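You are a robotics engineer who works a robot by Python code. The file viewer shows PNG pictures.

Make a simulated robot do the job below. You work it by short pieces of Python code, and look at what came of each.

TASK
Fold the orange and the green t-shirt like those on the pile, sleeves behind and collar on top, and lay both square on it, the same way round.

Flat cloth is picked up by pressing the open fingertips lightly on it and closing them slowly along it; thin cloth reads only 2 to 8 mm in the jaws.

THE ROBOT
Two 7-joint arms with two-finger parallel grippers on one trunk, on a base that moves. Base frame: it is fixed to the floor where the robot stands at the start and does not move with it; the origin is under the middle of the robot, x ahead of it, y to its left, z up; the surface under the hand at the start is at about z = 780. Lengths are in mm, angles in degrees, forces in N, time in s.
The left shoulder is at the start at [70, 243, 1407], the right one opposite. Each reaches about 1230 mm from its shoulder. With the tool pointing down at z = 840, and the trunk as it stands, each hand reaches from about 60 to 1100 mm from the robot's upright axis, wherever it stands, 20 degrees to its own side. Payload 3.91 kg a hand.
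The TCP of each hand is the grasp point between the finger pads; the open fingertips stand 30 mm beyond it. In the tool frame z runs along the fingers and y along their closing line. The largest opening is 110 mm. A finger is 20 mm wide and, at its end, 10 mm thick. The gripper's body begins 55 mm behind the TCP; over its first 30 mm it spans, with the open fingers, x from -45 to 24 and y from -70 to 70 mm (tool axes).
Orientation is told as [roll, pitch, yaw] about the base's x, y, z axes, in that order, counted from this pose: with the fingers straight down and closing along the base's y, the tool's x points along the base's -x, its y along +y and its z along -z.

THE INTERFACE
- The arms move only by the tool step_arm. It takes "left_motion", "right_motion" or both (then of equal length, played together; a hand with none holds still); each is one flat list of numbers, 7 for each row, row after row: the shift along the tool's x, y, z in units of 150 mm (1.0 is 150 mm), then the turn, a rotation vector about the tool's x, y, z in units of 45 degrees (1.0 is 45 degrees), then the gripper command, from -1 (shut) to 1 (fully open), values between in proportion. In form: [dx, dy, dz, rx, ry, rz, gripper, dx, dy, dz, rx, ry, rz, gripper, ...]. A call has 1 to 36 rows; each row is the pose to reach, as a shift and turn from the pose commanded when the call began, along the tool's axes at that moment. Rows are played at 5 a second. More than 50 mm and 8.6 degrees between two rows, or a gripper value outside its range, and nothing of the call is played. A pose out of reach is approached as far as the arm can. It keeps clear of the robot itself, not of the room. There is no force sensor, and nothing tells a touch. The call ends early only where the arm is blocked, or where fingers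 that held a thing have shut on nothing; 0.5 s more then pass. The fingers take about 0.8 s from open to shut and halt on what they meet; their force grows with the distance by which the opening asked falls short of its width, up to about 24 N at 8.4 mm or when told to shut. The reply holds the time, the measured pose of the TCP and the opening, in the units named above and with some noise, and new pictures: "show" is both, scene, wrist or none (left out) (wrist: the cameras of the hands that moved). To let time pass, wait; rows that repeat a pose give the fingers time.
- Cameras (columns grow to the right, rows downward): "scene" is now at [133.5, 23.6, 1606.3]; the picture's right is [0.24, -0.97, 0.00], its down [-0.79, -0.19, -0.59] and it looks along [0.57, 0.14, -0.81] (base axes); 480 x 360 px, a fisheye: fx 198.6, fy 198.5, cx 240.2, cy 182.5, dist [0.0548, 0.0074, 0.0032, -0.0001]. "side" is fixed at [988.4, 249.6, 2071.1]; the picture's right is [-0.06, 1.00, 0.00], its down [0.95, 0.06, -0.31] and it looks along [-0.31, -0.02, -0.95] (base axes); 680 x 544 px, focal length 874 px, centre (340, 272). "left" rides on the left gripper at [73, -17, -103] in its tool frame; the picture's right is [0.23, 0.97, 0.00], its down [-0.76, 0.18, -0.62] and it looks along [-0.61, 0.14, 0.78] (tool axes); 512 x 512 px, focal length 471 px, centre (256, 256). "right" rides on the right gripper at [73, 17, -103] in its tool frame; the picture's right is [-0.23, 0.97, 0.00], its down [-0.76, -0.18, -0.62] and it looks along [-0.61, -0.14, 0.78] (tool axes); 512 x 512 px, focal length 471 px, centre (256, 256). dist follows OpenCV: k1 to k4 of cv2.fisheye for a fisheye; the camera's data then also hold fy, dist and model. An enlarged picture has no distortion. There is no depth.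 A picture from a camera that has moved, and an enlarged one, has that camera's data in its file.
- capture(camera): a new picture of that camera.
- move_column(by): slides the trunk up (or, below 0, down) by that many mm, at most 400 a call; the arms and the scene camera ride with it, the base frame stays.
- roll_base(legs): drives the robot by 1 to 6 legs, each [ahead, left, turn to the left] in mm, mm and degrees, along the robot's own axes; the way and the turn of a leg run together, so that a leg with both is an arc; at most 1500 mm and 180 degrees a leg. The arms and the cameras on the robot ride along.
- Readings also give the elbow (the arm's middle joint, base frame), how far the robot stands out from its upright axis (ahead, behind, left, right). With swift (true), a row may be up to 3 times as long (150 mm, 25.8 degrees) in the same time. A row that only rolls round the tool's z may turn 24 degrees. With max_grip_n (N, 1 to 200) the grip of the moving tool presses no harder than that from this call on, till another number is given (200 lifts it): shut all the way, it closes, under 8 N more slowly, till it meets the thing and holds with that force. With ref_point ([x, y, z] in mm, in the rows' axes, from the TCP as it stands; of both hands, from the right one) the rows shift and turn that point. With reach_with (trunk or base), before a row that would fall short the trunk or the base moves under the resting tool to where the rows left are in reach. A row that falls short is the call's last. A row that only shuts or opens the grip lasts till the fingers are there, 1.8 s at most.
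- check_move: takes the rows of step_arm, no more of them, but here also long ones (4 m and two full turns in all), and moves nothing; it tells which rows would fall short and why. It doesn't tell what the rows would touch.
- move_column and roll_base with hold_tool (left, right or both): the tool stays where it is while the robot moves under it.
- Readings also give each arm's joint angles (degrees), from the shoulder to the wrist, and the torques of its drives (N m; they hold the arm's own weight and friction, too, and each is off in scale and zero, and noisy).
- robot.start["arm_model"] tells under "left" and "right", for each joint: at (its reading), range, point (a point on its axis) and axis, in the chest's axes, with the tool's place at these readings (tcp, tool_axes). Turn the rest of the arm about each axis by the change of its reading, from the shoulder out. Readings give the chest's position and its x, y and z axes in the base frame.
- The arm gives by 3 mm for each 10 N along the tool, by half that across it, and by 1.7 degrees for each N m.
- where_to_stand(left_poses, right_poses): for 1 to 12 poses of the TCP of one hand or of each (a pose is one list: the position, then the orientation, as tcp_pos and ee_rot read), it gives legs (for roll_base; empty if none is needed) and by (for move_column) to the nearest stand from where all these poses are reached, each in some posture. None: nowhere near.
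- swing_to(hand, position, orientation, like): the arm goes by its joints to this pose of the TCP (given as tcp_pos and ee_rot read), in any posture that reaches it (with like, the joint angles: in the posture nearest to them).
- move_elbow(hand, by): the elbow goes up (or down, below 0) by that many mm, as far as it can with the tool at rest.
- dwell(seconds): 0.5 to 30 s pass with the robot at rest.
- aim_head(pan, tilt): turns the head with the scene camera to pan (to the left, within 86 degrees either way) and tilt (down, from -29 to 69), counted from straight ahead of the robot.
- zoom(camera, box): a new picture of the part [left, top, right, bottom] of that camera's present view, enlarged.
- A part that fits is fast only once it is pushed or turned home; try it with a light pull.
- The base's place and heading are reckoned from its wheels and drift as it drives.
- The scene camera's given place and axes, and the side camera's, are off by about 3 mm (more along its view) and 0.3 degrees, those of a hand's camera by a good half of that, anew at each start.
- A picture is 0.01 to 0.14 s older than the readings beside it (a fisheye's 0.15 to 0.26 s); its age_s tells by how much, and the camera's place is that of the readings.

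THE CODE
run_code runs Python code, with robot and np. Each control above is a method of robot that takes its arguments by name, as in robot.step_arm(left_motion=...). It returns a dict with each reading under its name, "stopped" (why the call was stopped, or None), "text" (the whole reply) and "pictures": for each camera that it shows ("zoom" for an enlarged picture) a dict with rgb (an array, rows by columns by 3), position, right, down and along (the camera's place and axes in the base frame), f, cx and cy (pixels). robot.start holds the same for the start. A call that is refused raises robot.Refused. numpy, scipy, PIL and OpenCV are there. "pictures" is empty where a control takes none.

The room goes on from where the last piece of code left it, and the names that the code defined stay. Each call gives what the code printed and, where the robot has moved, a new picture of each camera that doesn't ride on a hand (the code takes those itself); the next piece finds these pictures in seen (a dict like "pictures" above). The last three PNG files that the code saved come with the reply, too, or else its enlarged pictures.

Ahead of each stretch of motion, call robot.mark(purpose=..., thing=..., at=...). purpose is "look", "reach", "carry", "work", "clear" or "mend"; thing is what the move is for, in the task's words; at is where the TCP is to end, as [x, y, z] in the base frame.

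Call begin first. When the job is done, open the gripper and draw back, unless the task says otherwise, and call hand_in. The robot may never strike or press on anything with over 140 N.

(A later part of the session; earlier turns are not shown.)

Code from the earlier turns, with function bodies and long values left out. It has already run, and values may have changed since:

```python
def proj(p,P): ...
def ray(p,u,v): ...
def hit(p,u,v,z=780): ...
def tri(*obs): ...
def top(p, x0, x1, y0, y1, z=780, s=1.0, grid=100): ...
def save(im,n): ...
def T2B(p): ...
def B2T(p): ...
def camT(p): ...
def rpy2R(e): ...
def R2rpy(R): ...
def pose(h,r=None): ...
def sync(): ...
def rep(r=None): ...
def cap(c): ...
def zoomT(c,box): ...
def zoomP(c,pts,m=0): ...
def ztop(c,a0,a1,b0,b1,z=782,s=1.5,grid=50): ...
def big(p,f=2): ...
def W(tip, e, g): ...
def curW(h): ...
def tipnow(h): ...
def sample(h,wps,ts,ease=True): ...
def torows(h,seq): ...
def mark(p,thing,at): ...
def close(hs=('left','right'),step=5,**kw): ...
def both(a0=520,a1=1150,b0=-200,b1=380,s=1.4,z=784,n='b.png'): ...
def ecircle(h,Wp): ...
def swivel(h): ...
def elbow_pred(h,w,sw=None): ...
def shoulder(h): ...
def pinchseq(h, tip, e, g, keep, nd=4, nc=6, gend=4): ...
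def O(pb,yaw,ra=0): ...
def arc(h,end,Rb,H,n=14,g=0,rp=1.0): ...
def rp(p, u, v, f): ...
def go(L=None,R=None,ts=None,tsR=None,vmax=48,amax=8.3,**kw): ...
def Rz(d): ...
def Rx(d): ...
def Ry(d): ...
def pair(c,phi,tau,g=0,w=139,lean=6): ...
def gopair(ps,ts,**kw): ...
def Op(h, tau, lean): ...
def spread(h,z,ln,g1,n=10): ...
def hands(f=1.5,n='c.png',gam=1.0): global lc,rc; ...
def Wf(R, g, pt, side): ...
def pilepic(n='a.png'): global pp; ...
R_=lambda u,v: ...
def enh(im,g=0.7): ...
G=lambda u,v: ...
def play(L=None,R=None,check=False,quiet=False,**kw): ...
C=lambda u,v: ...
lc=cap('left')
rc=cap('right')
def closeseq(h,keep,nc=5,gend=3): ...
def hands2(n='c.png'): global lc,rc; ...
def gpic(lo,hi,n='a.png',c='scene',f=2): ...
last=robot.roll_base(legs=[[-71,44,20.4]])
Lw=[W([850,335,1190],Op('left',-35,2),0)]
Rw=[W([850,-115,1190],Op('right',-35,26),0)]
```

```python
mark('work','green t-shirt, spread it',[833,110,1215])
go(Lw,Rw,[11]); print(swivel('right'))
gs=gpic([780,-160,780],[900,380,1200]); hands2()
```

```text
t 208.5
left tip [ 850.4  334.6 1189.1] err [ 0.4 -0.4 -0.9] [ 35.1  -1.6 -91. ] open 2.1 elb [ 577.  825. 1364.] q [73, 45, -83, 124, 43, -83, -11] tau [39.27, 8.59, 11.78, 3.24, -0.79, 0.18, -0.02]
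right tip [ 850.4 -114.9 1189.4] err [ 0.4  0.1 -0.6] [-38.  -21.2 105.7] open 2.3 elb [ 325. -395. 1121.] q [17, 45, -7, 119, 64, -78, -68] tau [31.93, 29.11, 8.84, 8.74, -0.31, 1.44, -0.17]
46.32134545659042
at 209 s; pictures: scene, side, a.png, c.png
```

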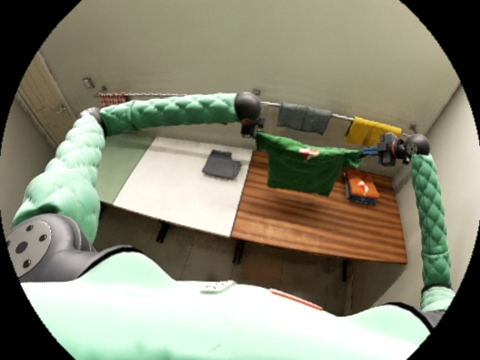

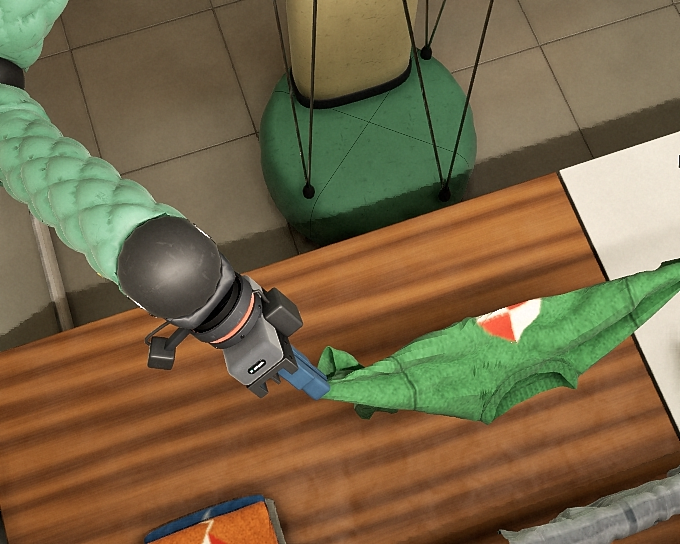

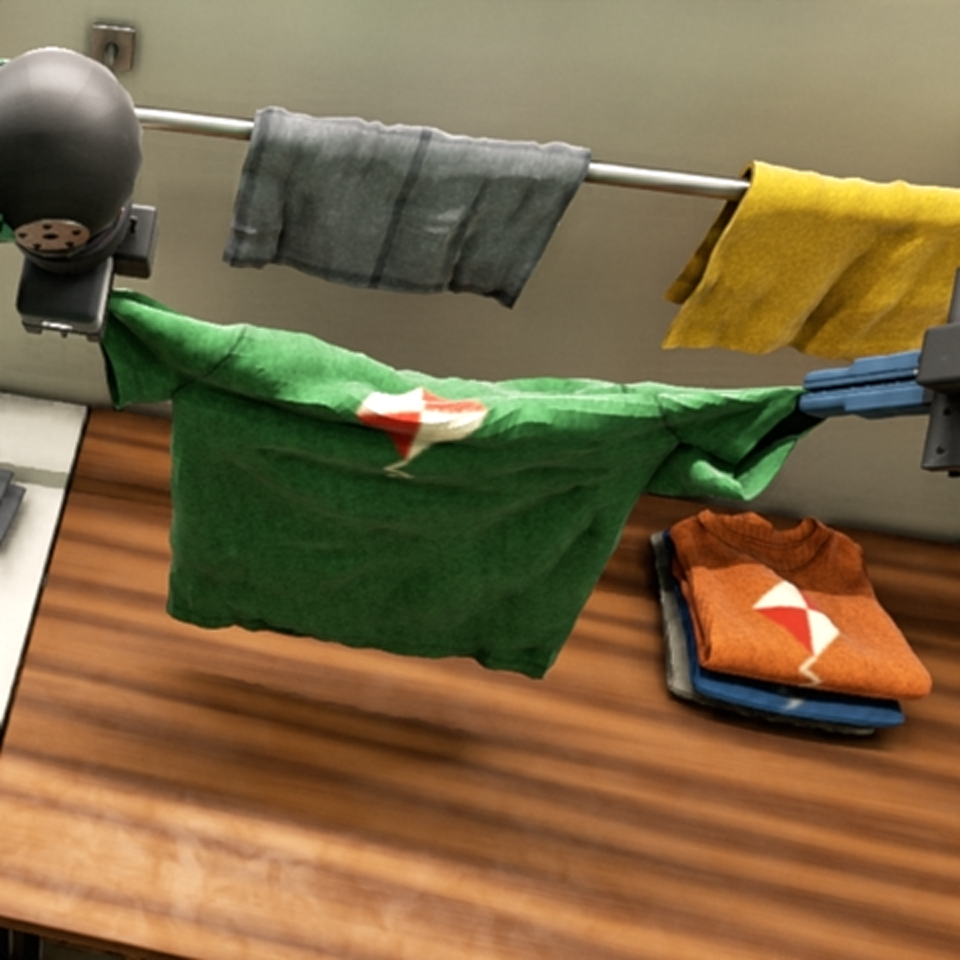

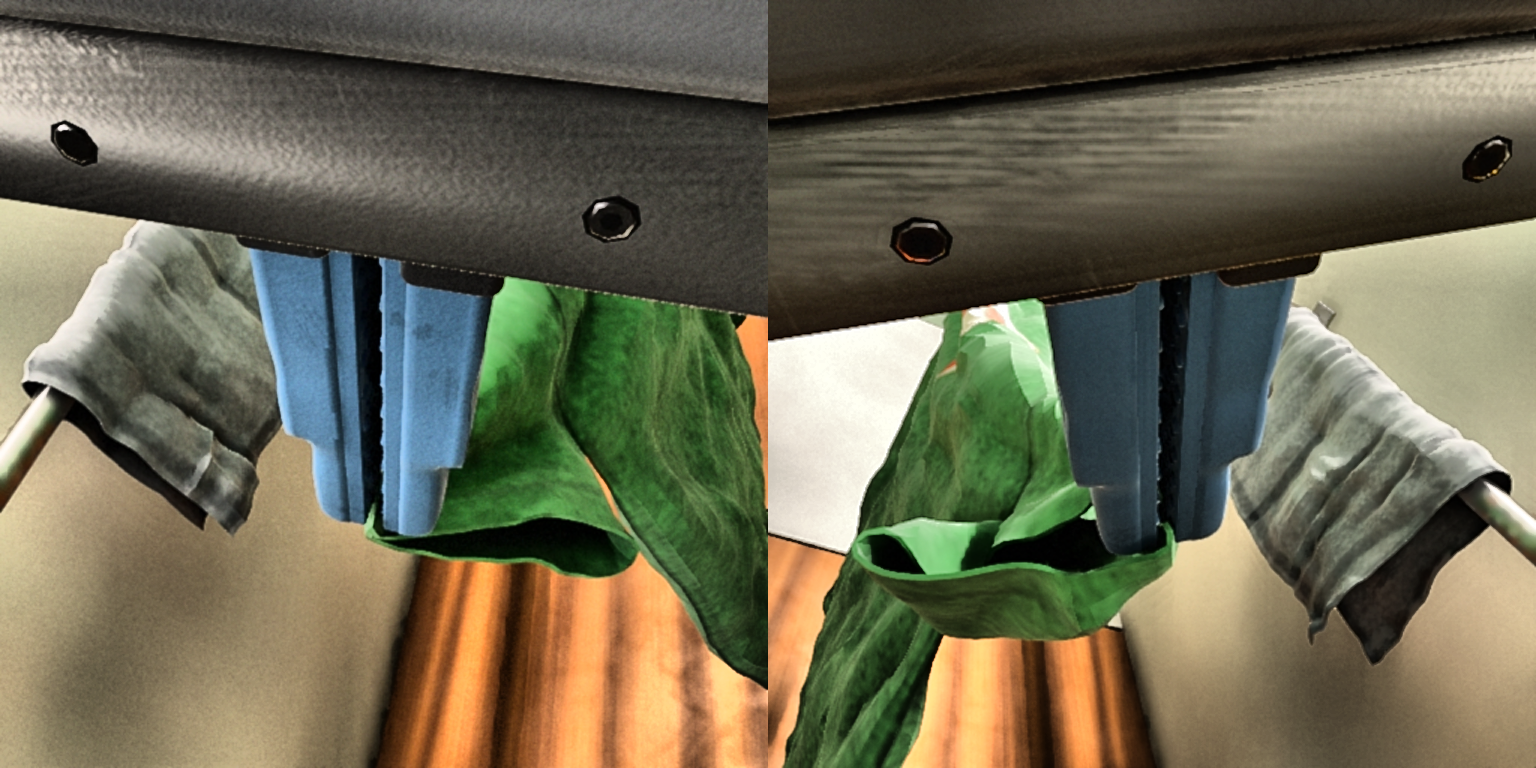

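```python
def hita(p,u,v,a):
    d=ray(p,u,v); return p['position']+d*(a-p['position'][0])/d[0]
for u,v in ((168,610),(543,678),(350,645),(178,395),(648,490)): print([np.round(hita(gs,u/2,v/2,a)) for a in (835,850,865)])
sdz=zoomT('side',[300,250,680,450]); save(big(sdz,1.5)[::-1,::-1].copy(),'b.png')
sd=cap('side')
print(tri((sd,368,417),(gs,543/2,678/2)))
print([np.round(hit(sd,490,421,z)) for z in (1130,1160)])
```

```text
[array([835., 246., 858.]), array([850., 246., 838.]), array([865., 246., 817.])]
[array([835., -72., 862.]), array([850., -80., 842.]), array([865., -89., 821.])]
[array([835.,  87., 858.]), array([850.,  83., 837.]), array([865.,  79., 816.])]
[array([ 835.,  267., 1115.]), array([ 850.,  267., 1100.]), array([ 865.,  268., 1086.])]
[array([ 835.,  -55., 1098.]), array([ 850.,  -63., 1083.]), array([ 865.,  -71., 1068.])]
(array([843.7768641 , -64.05324195, 858.0070232 ]), [11.540230536016033, 11.540230536015951])
[array([ 931.,   47., 1130.]), array([ 934.,   41., 1160.])]
at 209 s; pictures: b.png
```

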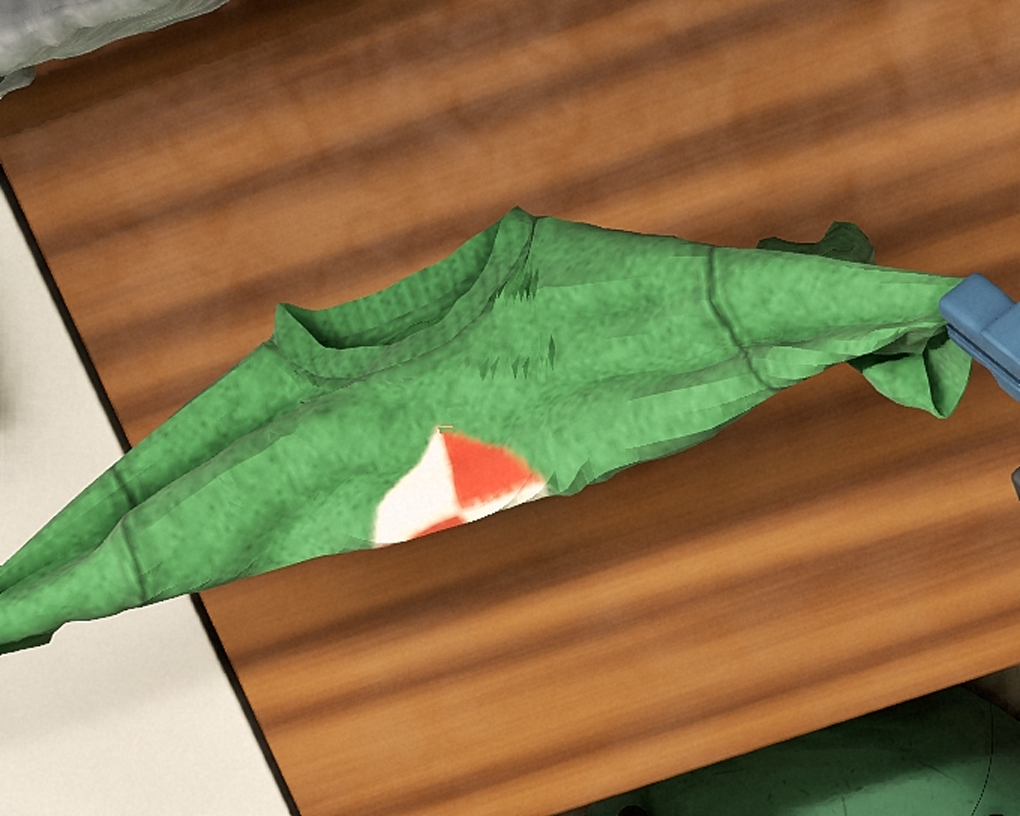

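```python
def sl(a,z,tau,w=452,sk=0,bc=120,g=0,ll=2,lr=26):
    return (W([a-sk,bc+w/2,z],Op('left',tau,ll),g),W([a+sk,bc-w/2,z],Op('right',tau,lr),g))
mark('work','green t-shirt, lay it face down',[590,120,815])
ps=[sl(958,1150,-38),sl(945,1112,-38,sk=3),sl(878,1035,-38,sk=8),sl(760,915,-38,456,12),sl(660,830,-40,460,14),sl(612,800,-42,464,14,lr=22)]
print([elbow_pred('right',p[1],s)[0][1] for p in ps for s in (None,60)],[elbow_pred('left',p[0])[1] for p in ps])
gopair(ps,[6,8,11,15,19,21],check=True)
```

```text
[np.float64(-370.0), np.float64(-427.0), np.float64(-365.0), np.float64(-424.0), np.float64(-359.0), np.float64(-422.0), np.float64(-332.0), np.float64(-404.0), np.float64(-289.0), np.float64(-368.0), np.float64(-261.0), np.float64(-345.0)] [667, 662, 623, 589, 586, 589]
left rows 21 max step 44.8 mm 1.2 deg
right rows 21 max step 43.3 mm 2.3 deg
every row is in reach
at 209 s; pictures: scene, side
```

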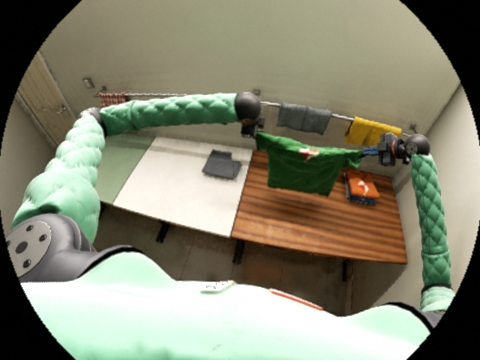

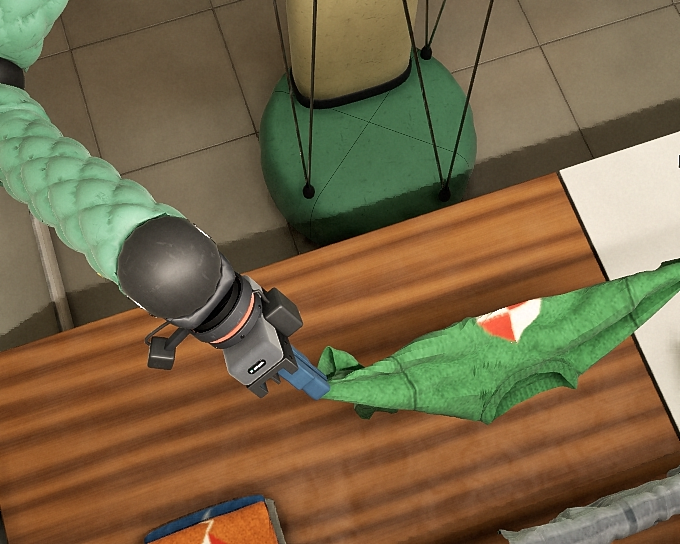

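```python
gopair(ps,[6,8,11,15,19,21])
both(460,1080,-180,440,1.4); hands2()
```

```text
t 213.8
left tip [598.8 351.8 799. ] err [ 0.8 -0.2 -1. ] [ 42.   -1.2 -91.5] open 2.1 elb [ 427.  825. 1147.] q [38, 45, -102, 120, -14, -75, 12] tau [21.26, 16.65, 3.86, 11.57, -0.85, -0.32, 0.23]
right tip [ 626.6 -112.   799.2] err [ 0.6 -0.  -0.8] [-44.2 -16.3 104.8] open 2.3 elb [  15. -325. 1064.] q [-26, 36, -6, 114, 45, -36, -90] tau [2.39, 22.46, 5.76, 14.95, 0.23, 1.54, -0.01]
at 214 s; pictures: scene, side, b.png, c.png
```

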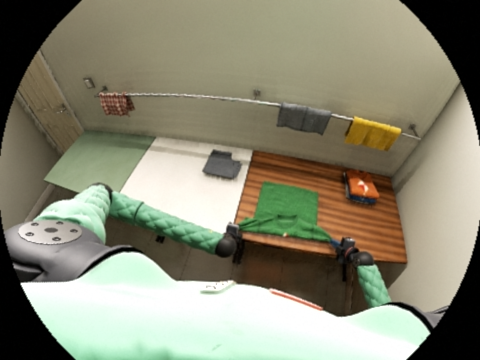

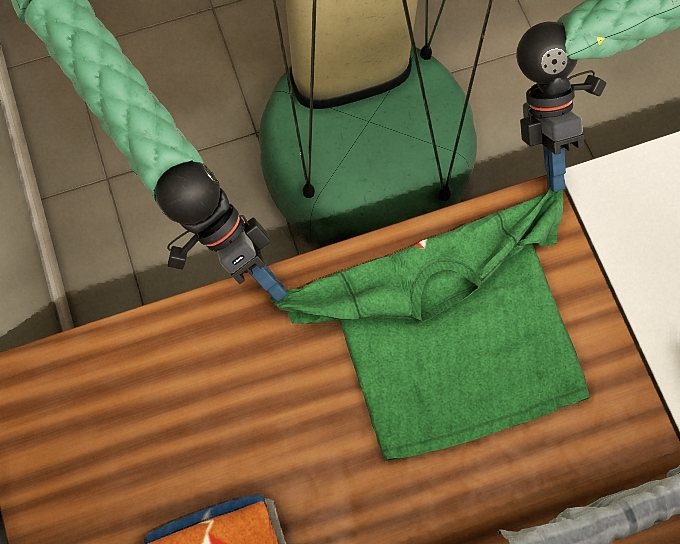

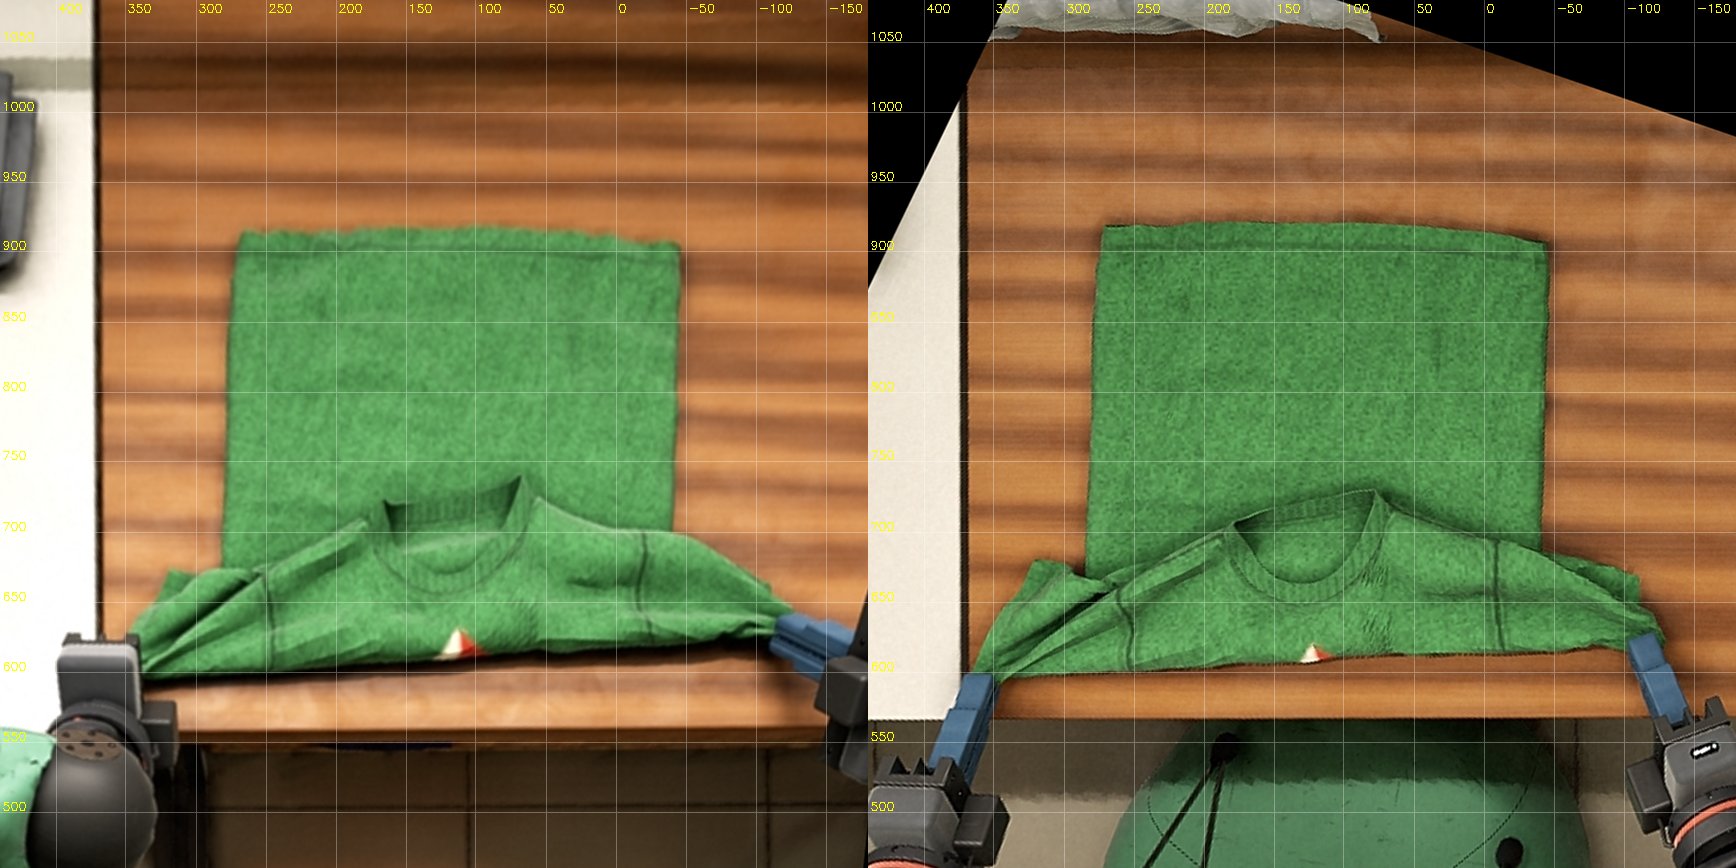

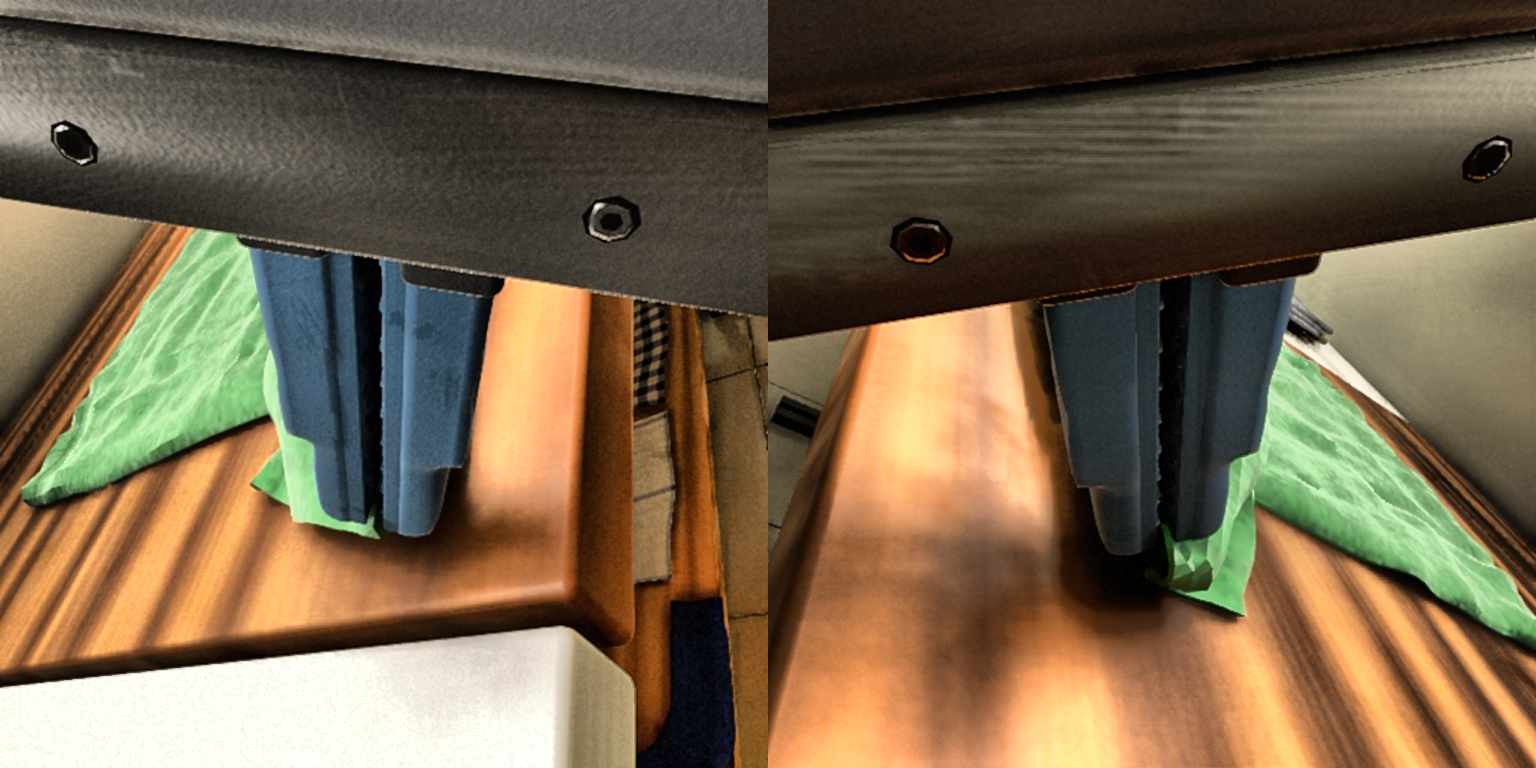

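```python
g1=zoomP('side',[[590,380,780],[750,380,800],[590,-140,780],[750,-140,800]]); save(enh(big(g1,2.2)[::-1,::-1].copy()),'a.png')
g2=zoomP('scene',[[590,300,780],[750,300,800],[590,-50,780],[750,-50,800]]); save(enh(big(g2,2.6)),'b.png')
```

```text
at 214 s; pictures: a.png, b.png
```

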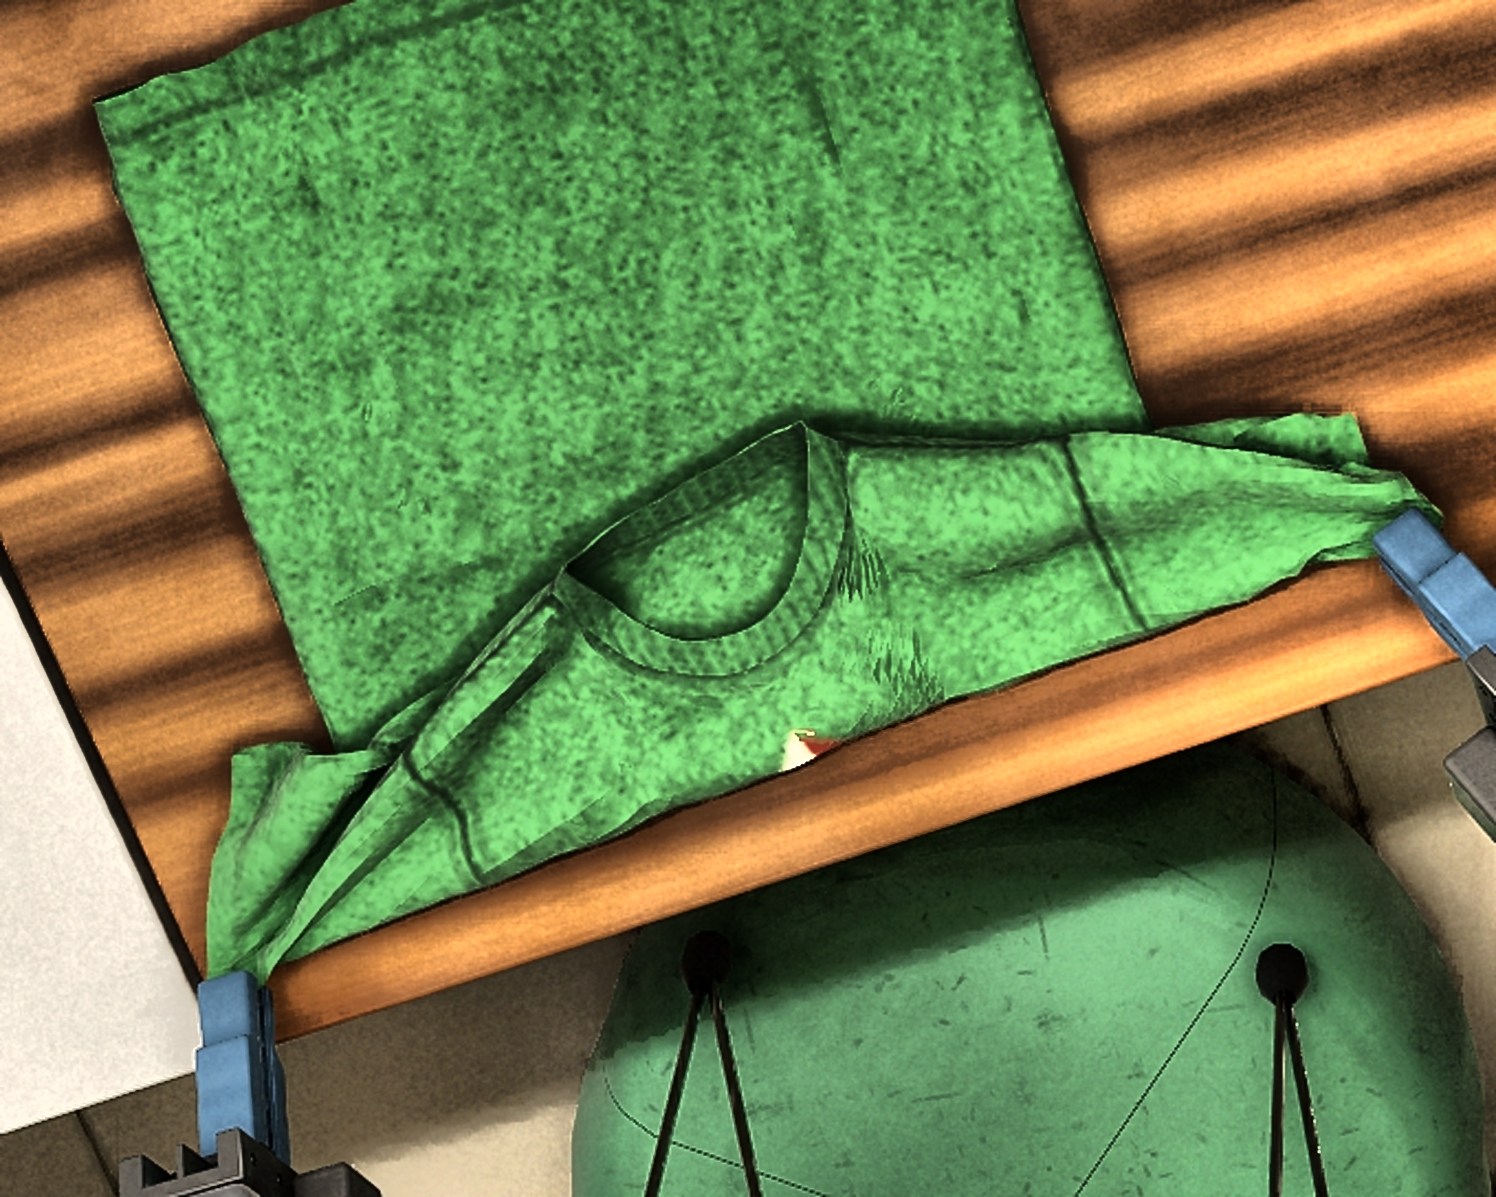

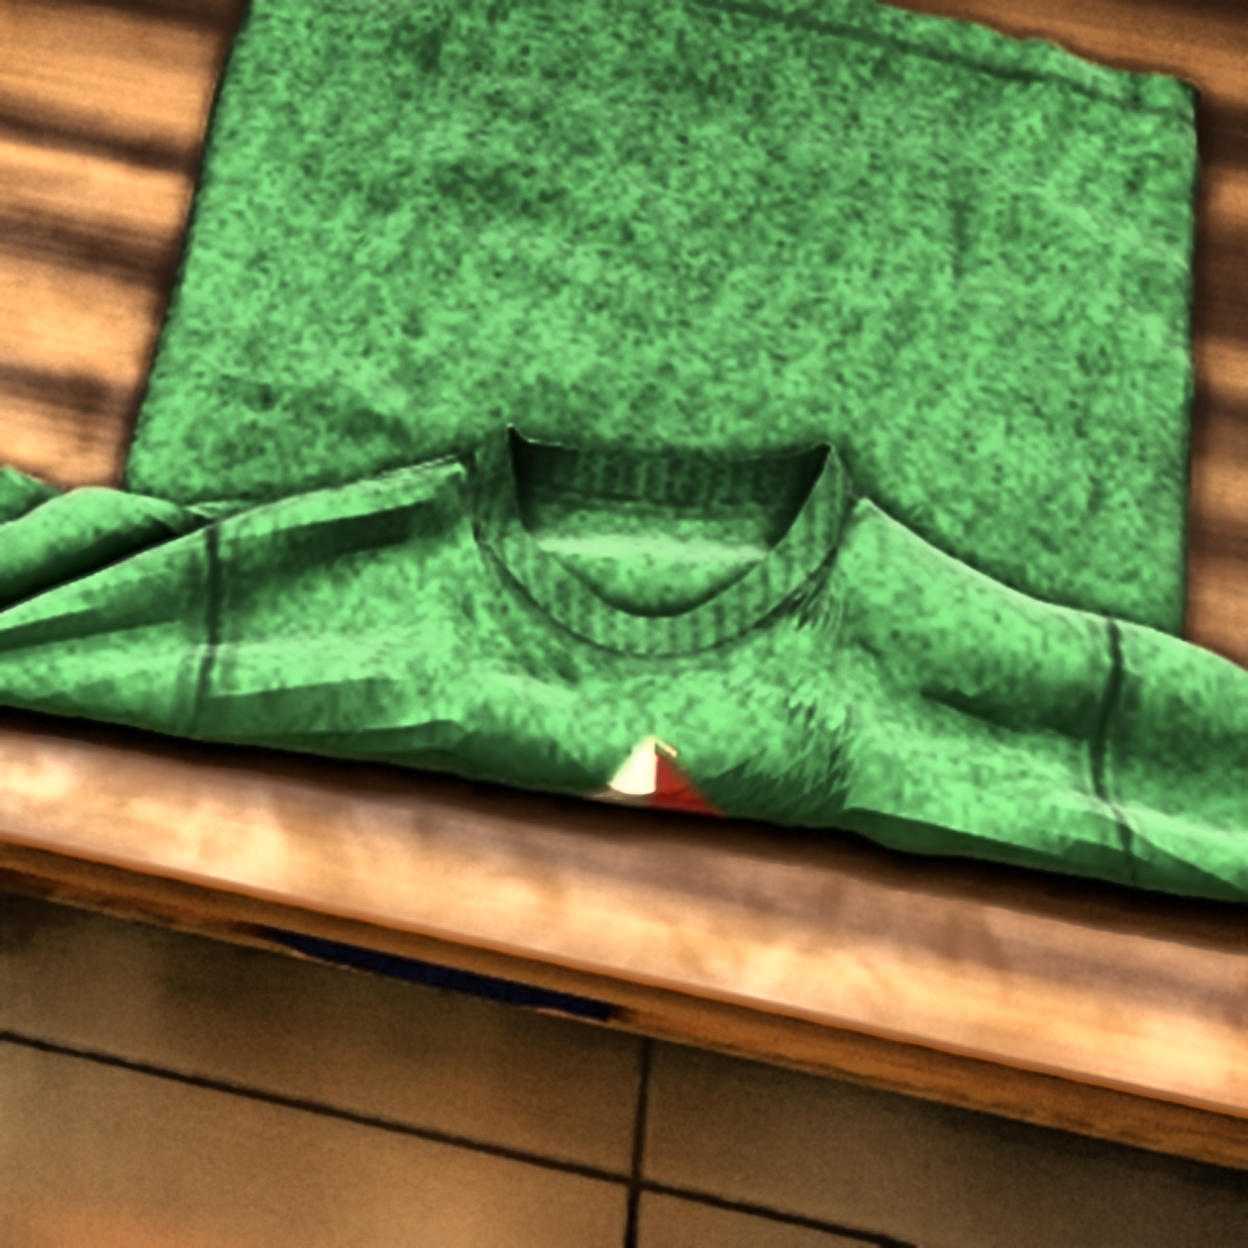

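```python
A=lambda u,v: rp(g1,u,v,2.2); B=lambda u,v:(g2,u/2.6,v/2.6)
for n,a,b in [('tipL',A(566,570),B(511,427)),('tipR',A(800,423),B(829,445)),('shL',A(410,757),B(213,522)),('shR',A(1062,437),B(1112,618)),('hemR',A(1000,-50),B(1197,90)),('neckL',A(548,592),B(465,457)),('neckR',A(852,447),B(865,498))]:
    X,e=tri(a,b); print(n,np.round(X),np.round(e,1))
```

```text
tipL [711. 170. 810.] [1.9 1.9]
tipR [733.  74. 801.] [2.2 2.2]
shL [662. 253. 803.] [1.1 1.1]
shR [697. -12. 797.] [2.6 2.6]
hemR [874. -41. 821.] [8.9 8.9]
neckL [703. 182. 800.] [1.9 1.9]
neckR [718.  61. 798.] [1.3 1.3]
at 214 s; pictures: none, as the robot has not moved
```

```python
mark('clear','green t-shirt sleeves',[560,120,850])
go([W([597,353,794],Op('left',-42,2),14),W([580,356,812],Op('left',-38,2),18)],[W([625,-114,796],Op('right',-42,22),14),W([606,-126,816],Op('right',-38,22),18)],[3,6],quiet=True)
mark('reach','green t-shirt, shoulders',[692,120,855])
go([W([620,300,850],Op('left',-22,4),26),W([684,206,826],Op('left',0,6),32)],[W([640,-60,850],Op('right',-22,14),26),W([702,34,826],Op('right',0,6),32)],[5,10])
both(460,1080,-180,440,1.4); hands2()
save(np.hstack([top(lc,620,760,140,280,800,4,20),top(rc,640,780,-40,100,800,4,20)]),'a.png')
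```

```text
t 219.2
left tip [684.  205.3 824.6] err [ 0.  -0.7 -1.4] [ -0.1  -6.1 -90. ] open 30.4 elb [ 559.  702. 1163.] q [50, 29, -91, 104, 52, -73, -11] tau [35.65, 6.91, 9.23, 9.29, 0.04, 0.14, 0.18]
right tip [702.3  34.1 825.4] err [ 0.3  0.1 -0.6] [-0.1 -5.8 90.2] open 32.0 elb [ 253. -214.  979.] q [5, 23, -24, 108, 29, -99, -60] tau [26.19, 8.63, 5.58, 14.05, 0.16, 0.88, -0.17]
at 219 s; pictures: scene, side, b.png, c.png, a.png
```

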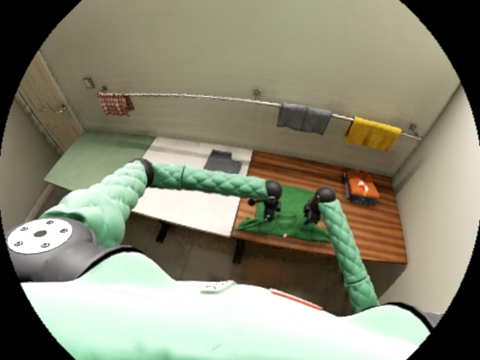

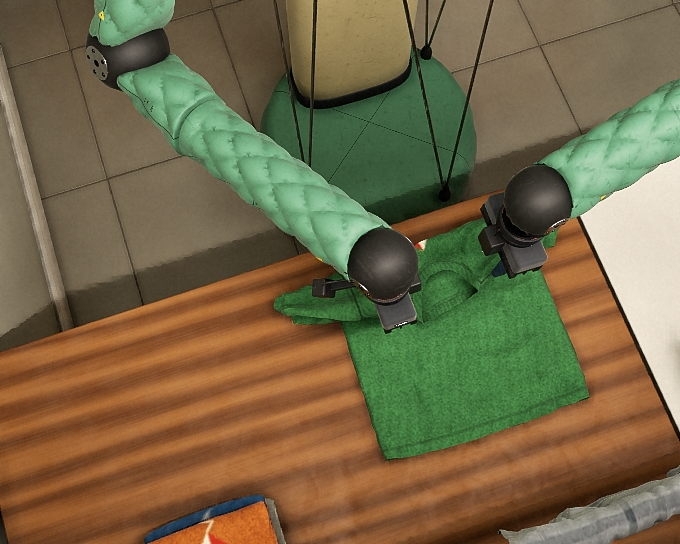

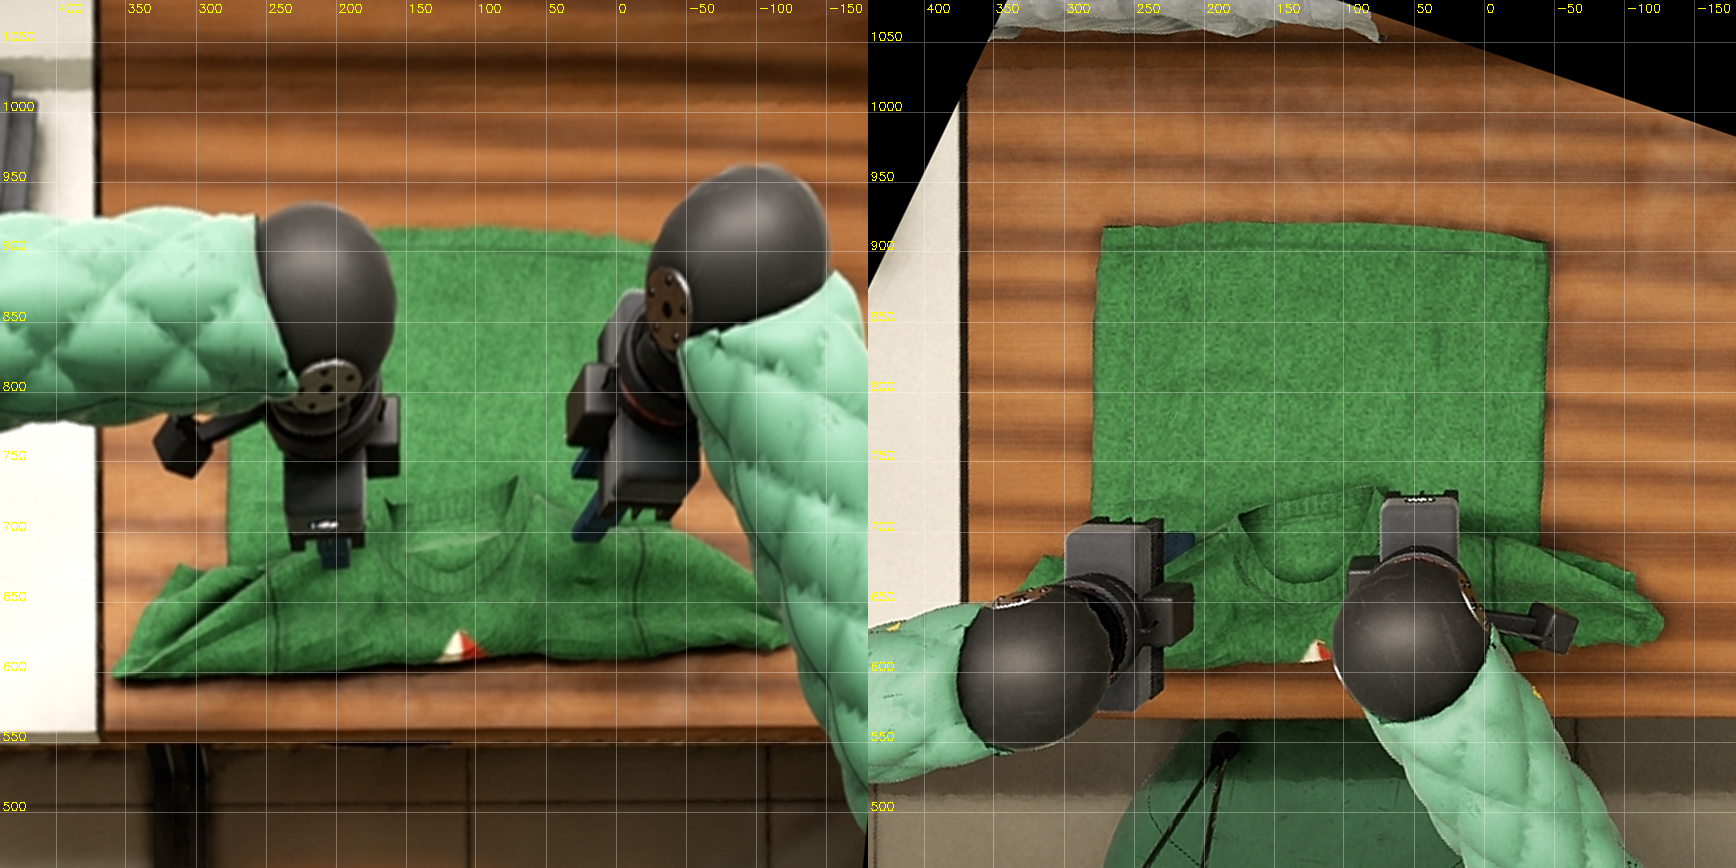

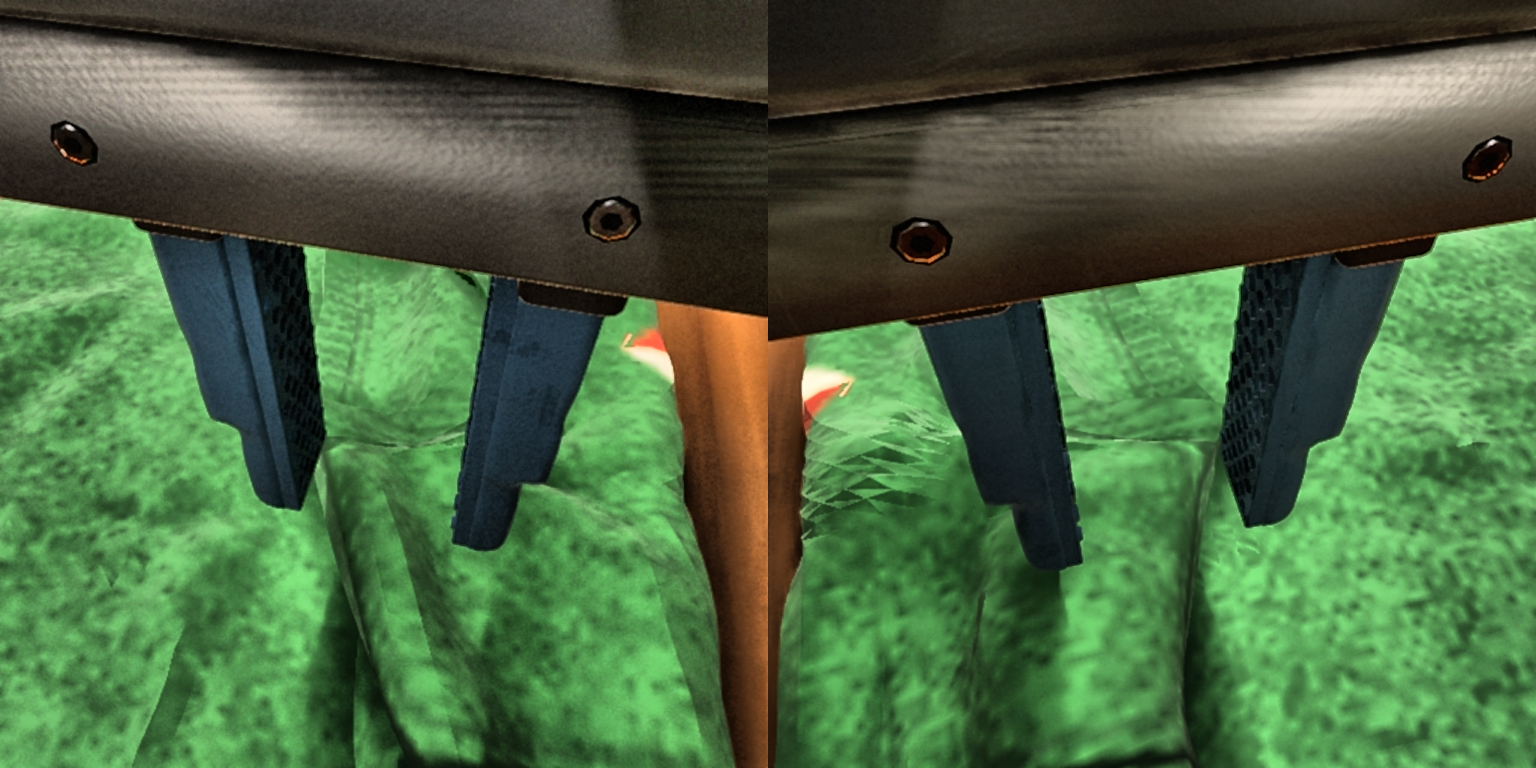

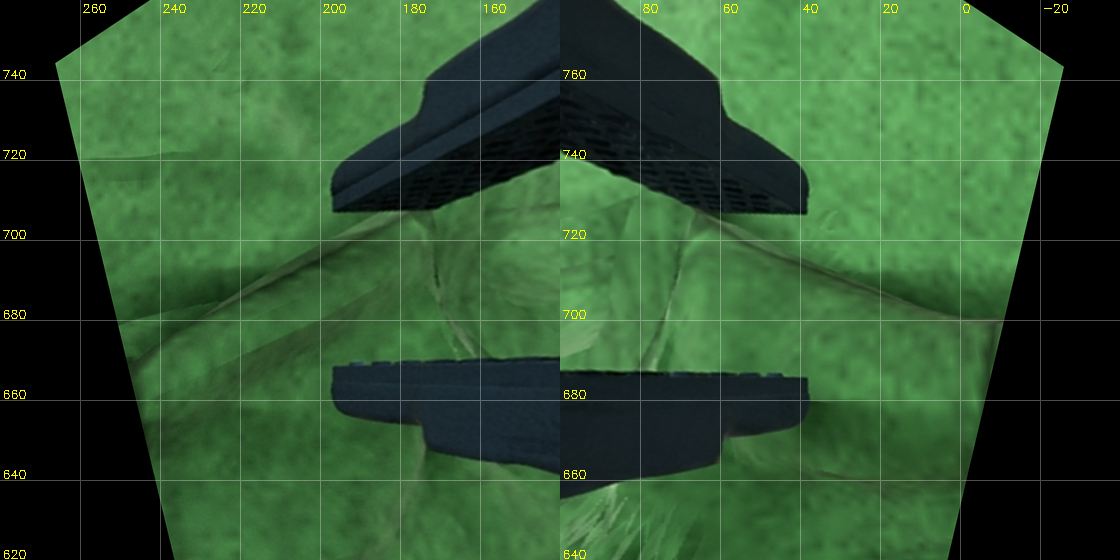

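```python
play(pinchseq('left',[688,206,790],Op('left',0,6),32,[-0.6,0,0],nd=4,nc=5),pinchseq('right',[704,34,789.5],Op('right',0,6),32,[-0.6,0,0],nd=4,nc=5))
hands2()
```

```text
t 221.7
left tip [679.5 205.9 789. ] err [-0.1 -0.1 -1. ] [ -0.3  -6.  -90. ] open 2.6 elb [ 552.  695. 1151.] q [49, 29, -93, 101, 50, -71, -11] tau [33.53, 5.43, 8.17, 10.8, 0.07, 0.03, 0.04]
right tip [696.2  34.3 789.7] err [0.6 0.3 0.2] [ 0.1 -6.  90.2] open 2.9 elb [ 242. -209.  975.] q [4, 23, -24, 105, 28, -95, -62] tau [22.83, 10.11, 6.0, 15.18, 0.22, 0.49, -0.13]
at 223 s; pictures: scene, side, c.png
```

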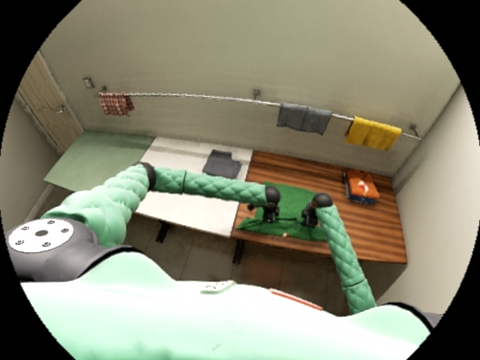

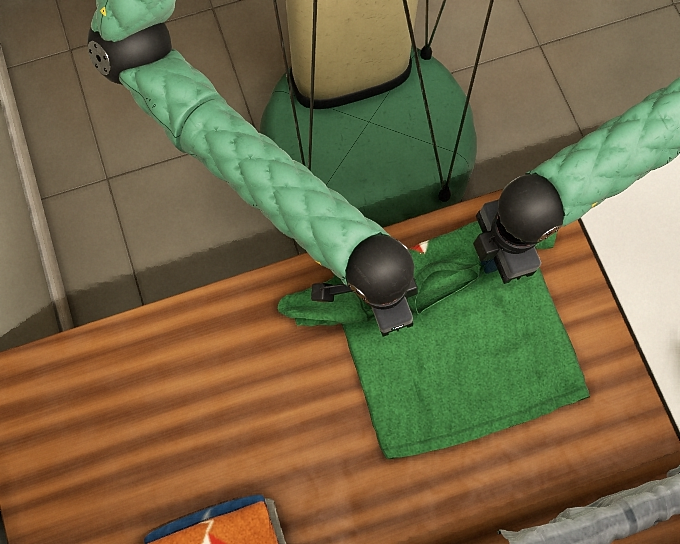

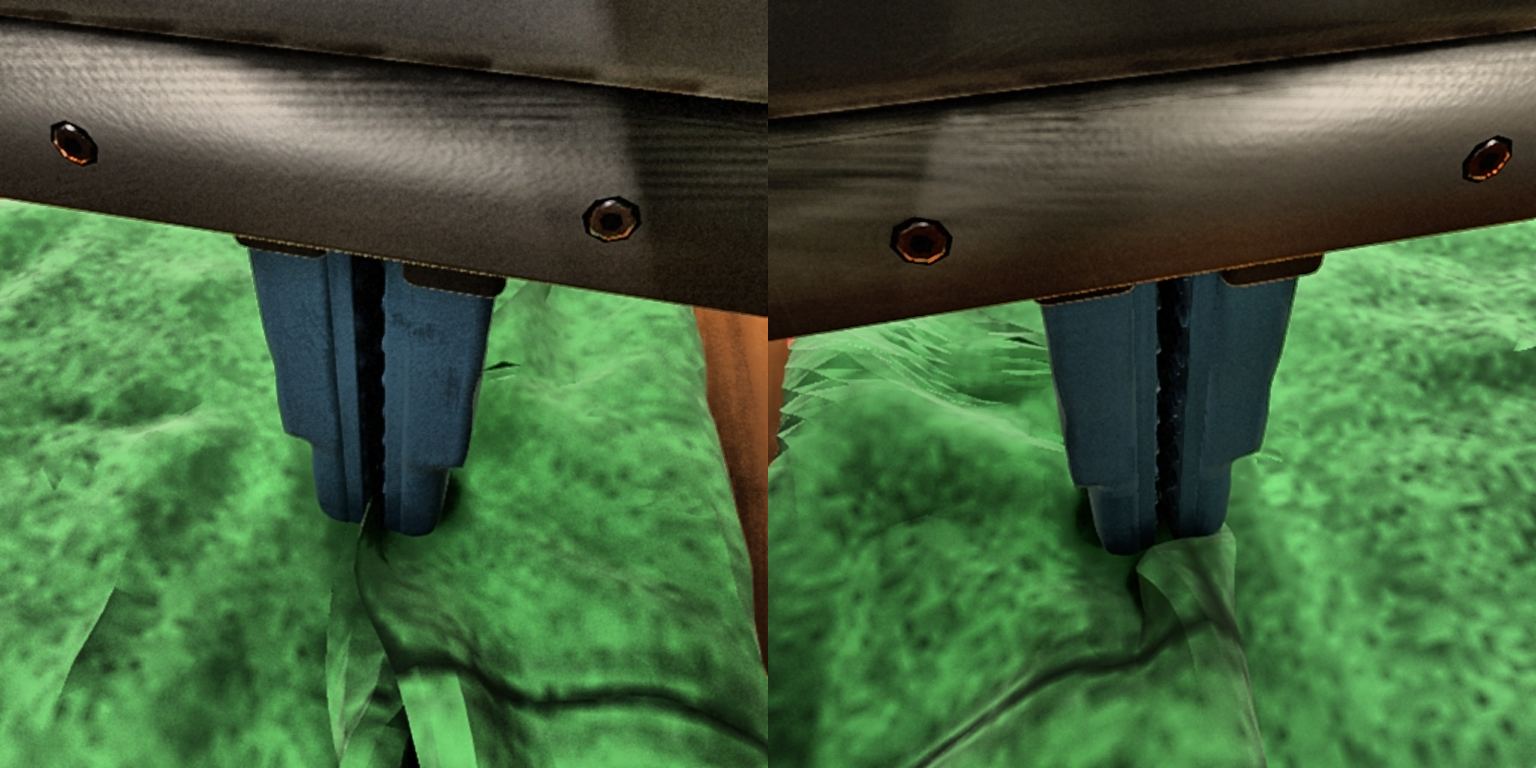

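```python
mark('work','green t-shirt, turn the shoulders out',[490,120,815])
Ls=arc('left',[508,208,792],Op('left',-38,6),66,14); Rs=arc('right',[508,36,792],Op('right',-38,6),70,14)
play(Ls,Rs,check=True); play(Ls,Rs)
both(440,1000,-180,440,1.4); hands2()
```

```text
left rows 14 max step 25.5 mm 3.4 deg
right rows 14 max step 27.7 mm 3.4 deg
every row is in reach
t 227.0
left tip [507.4 207.3 790.7] err [-0.6 -0.7 -1.3] [ 38.1  -4.8 -93.6] open 2.6 elb [ 466.  708. 1081.] q [37, 30, -108, 118, -12, -85, 17] tau [22.14, 6.79, 3.49, 13.91, -0.67, -0.17, 0.0]
right tip [508.2  36.3 791.3] err [ 0.2  0.3 -0.7] [-38.1  -4.9  93.7] open 2.6 elb [ -45. -254. 1045.] q [-31, 28, -23, 125, -9, -50, -51] tau [-4.63, 9.6, 1.31, 17.92, -0.41, 1.13, 0.14]
at 227 s; pictures: scene, side, b.png, c.png
```

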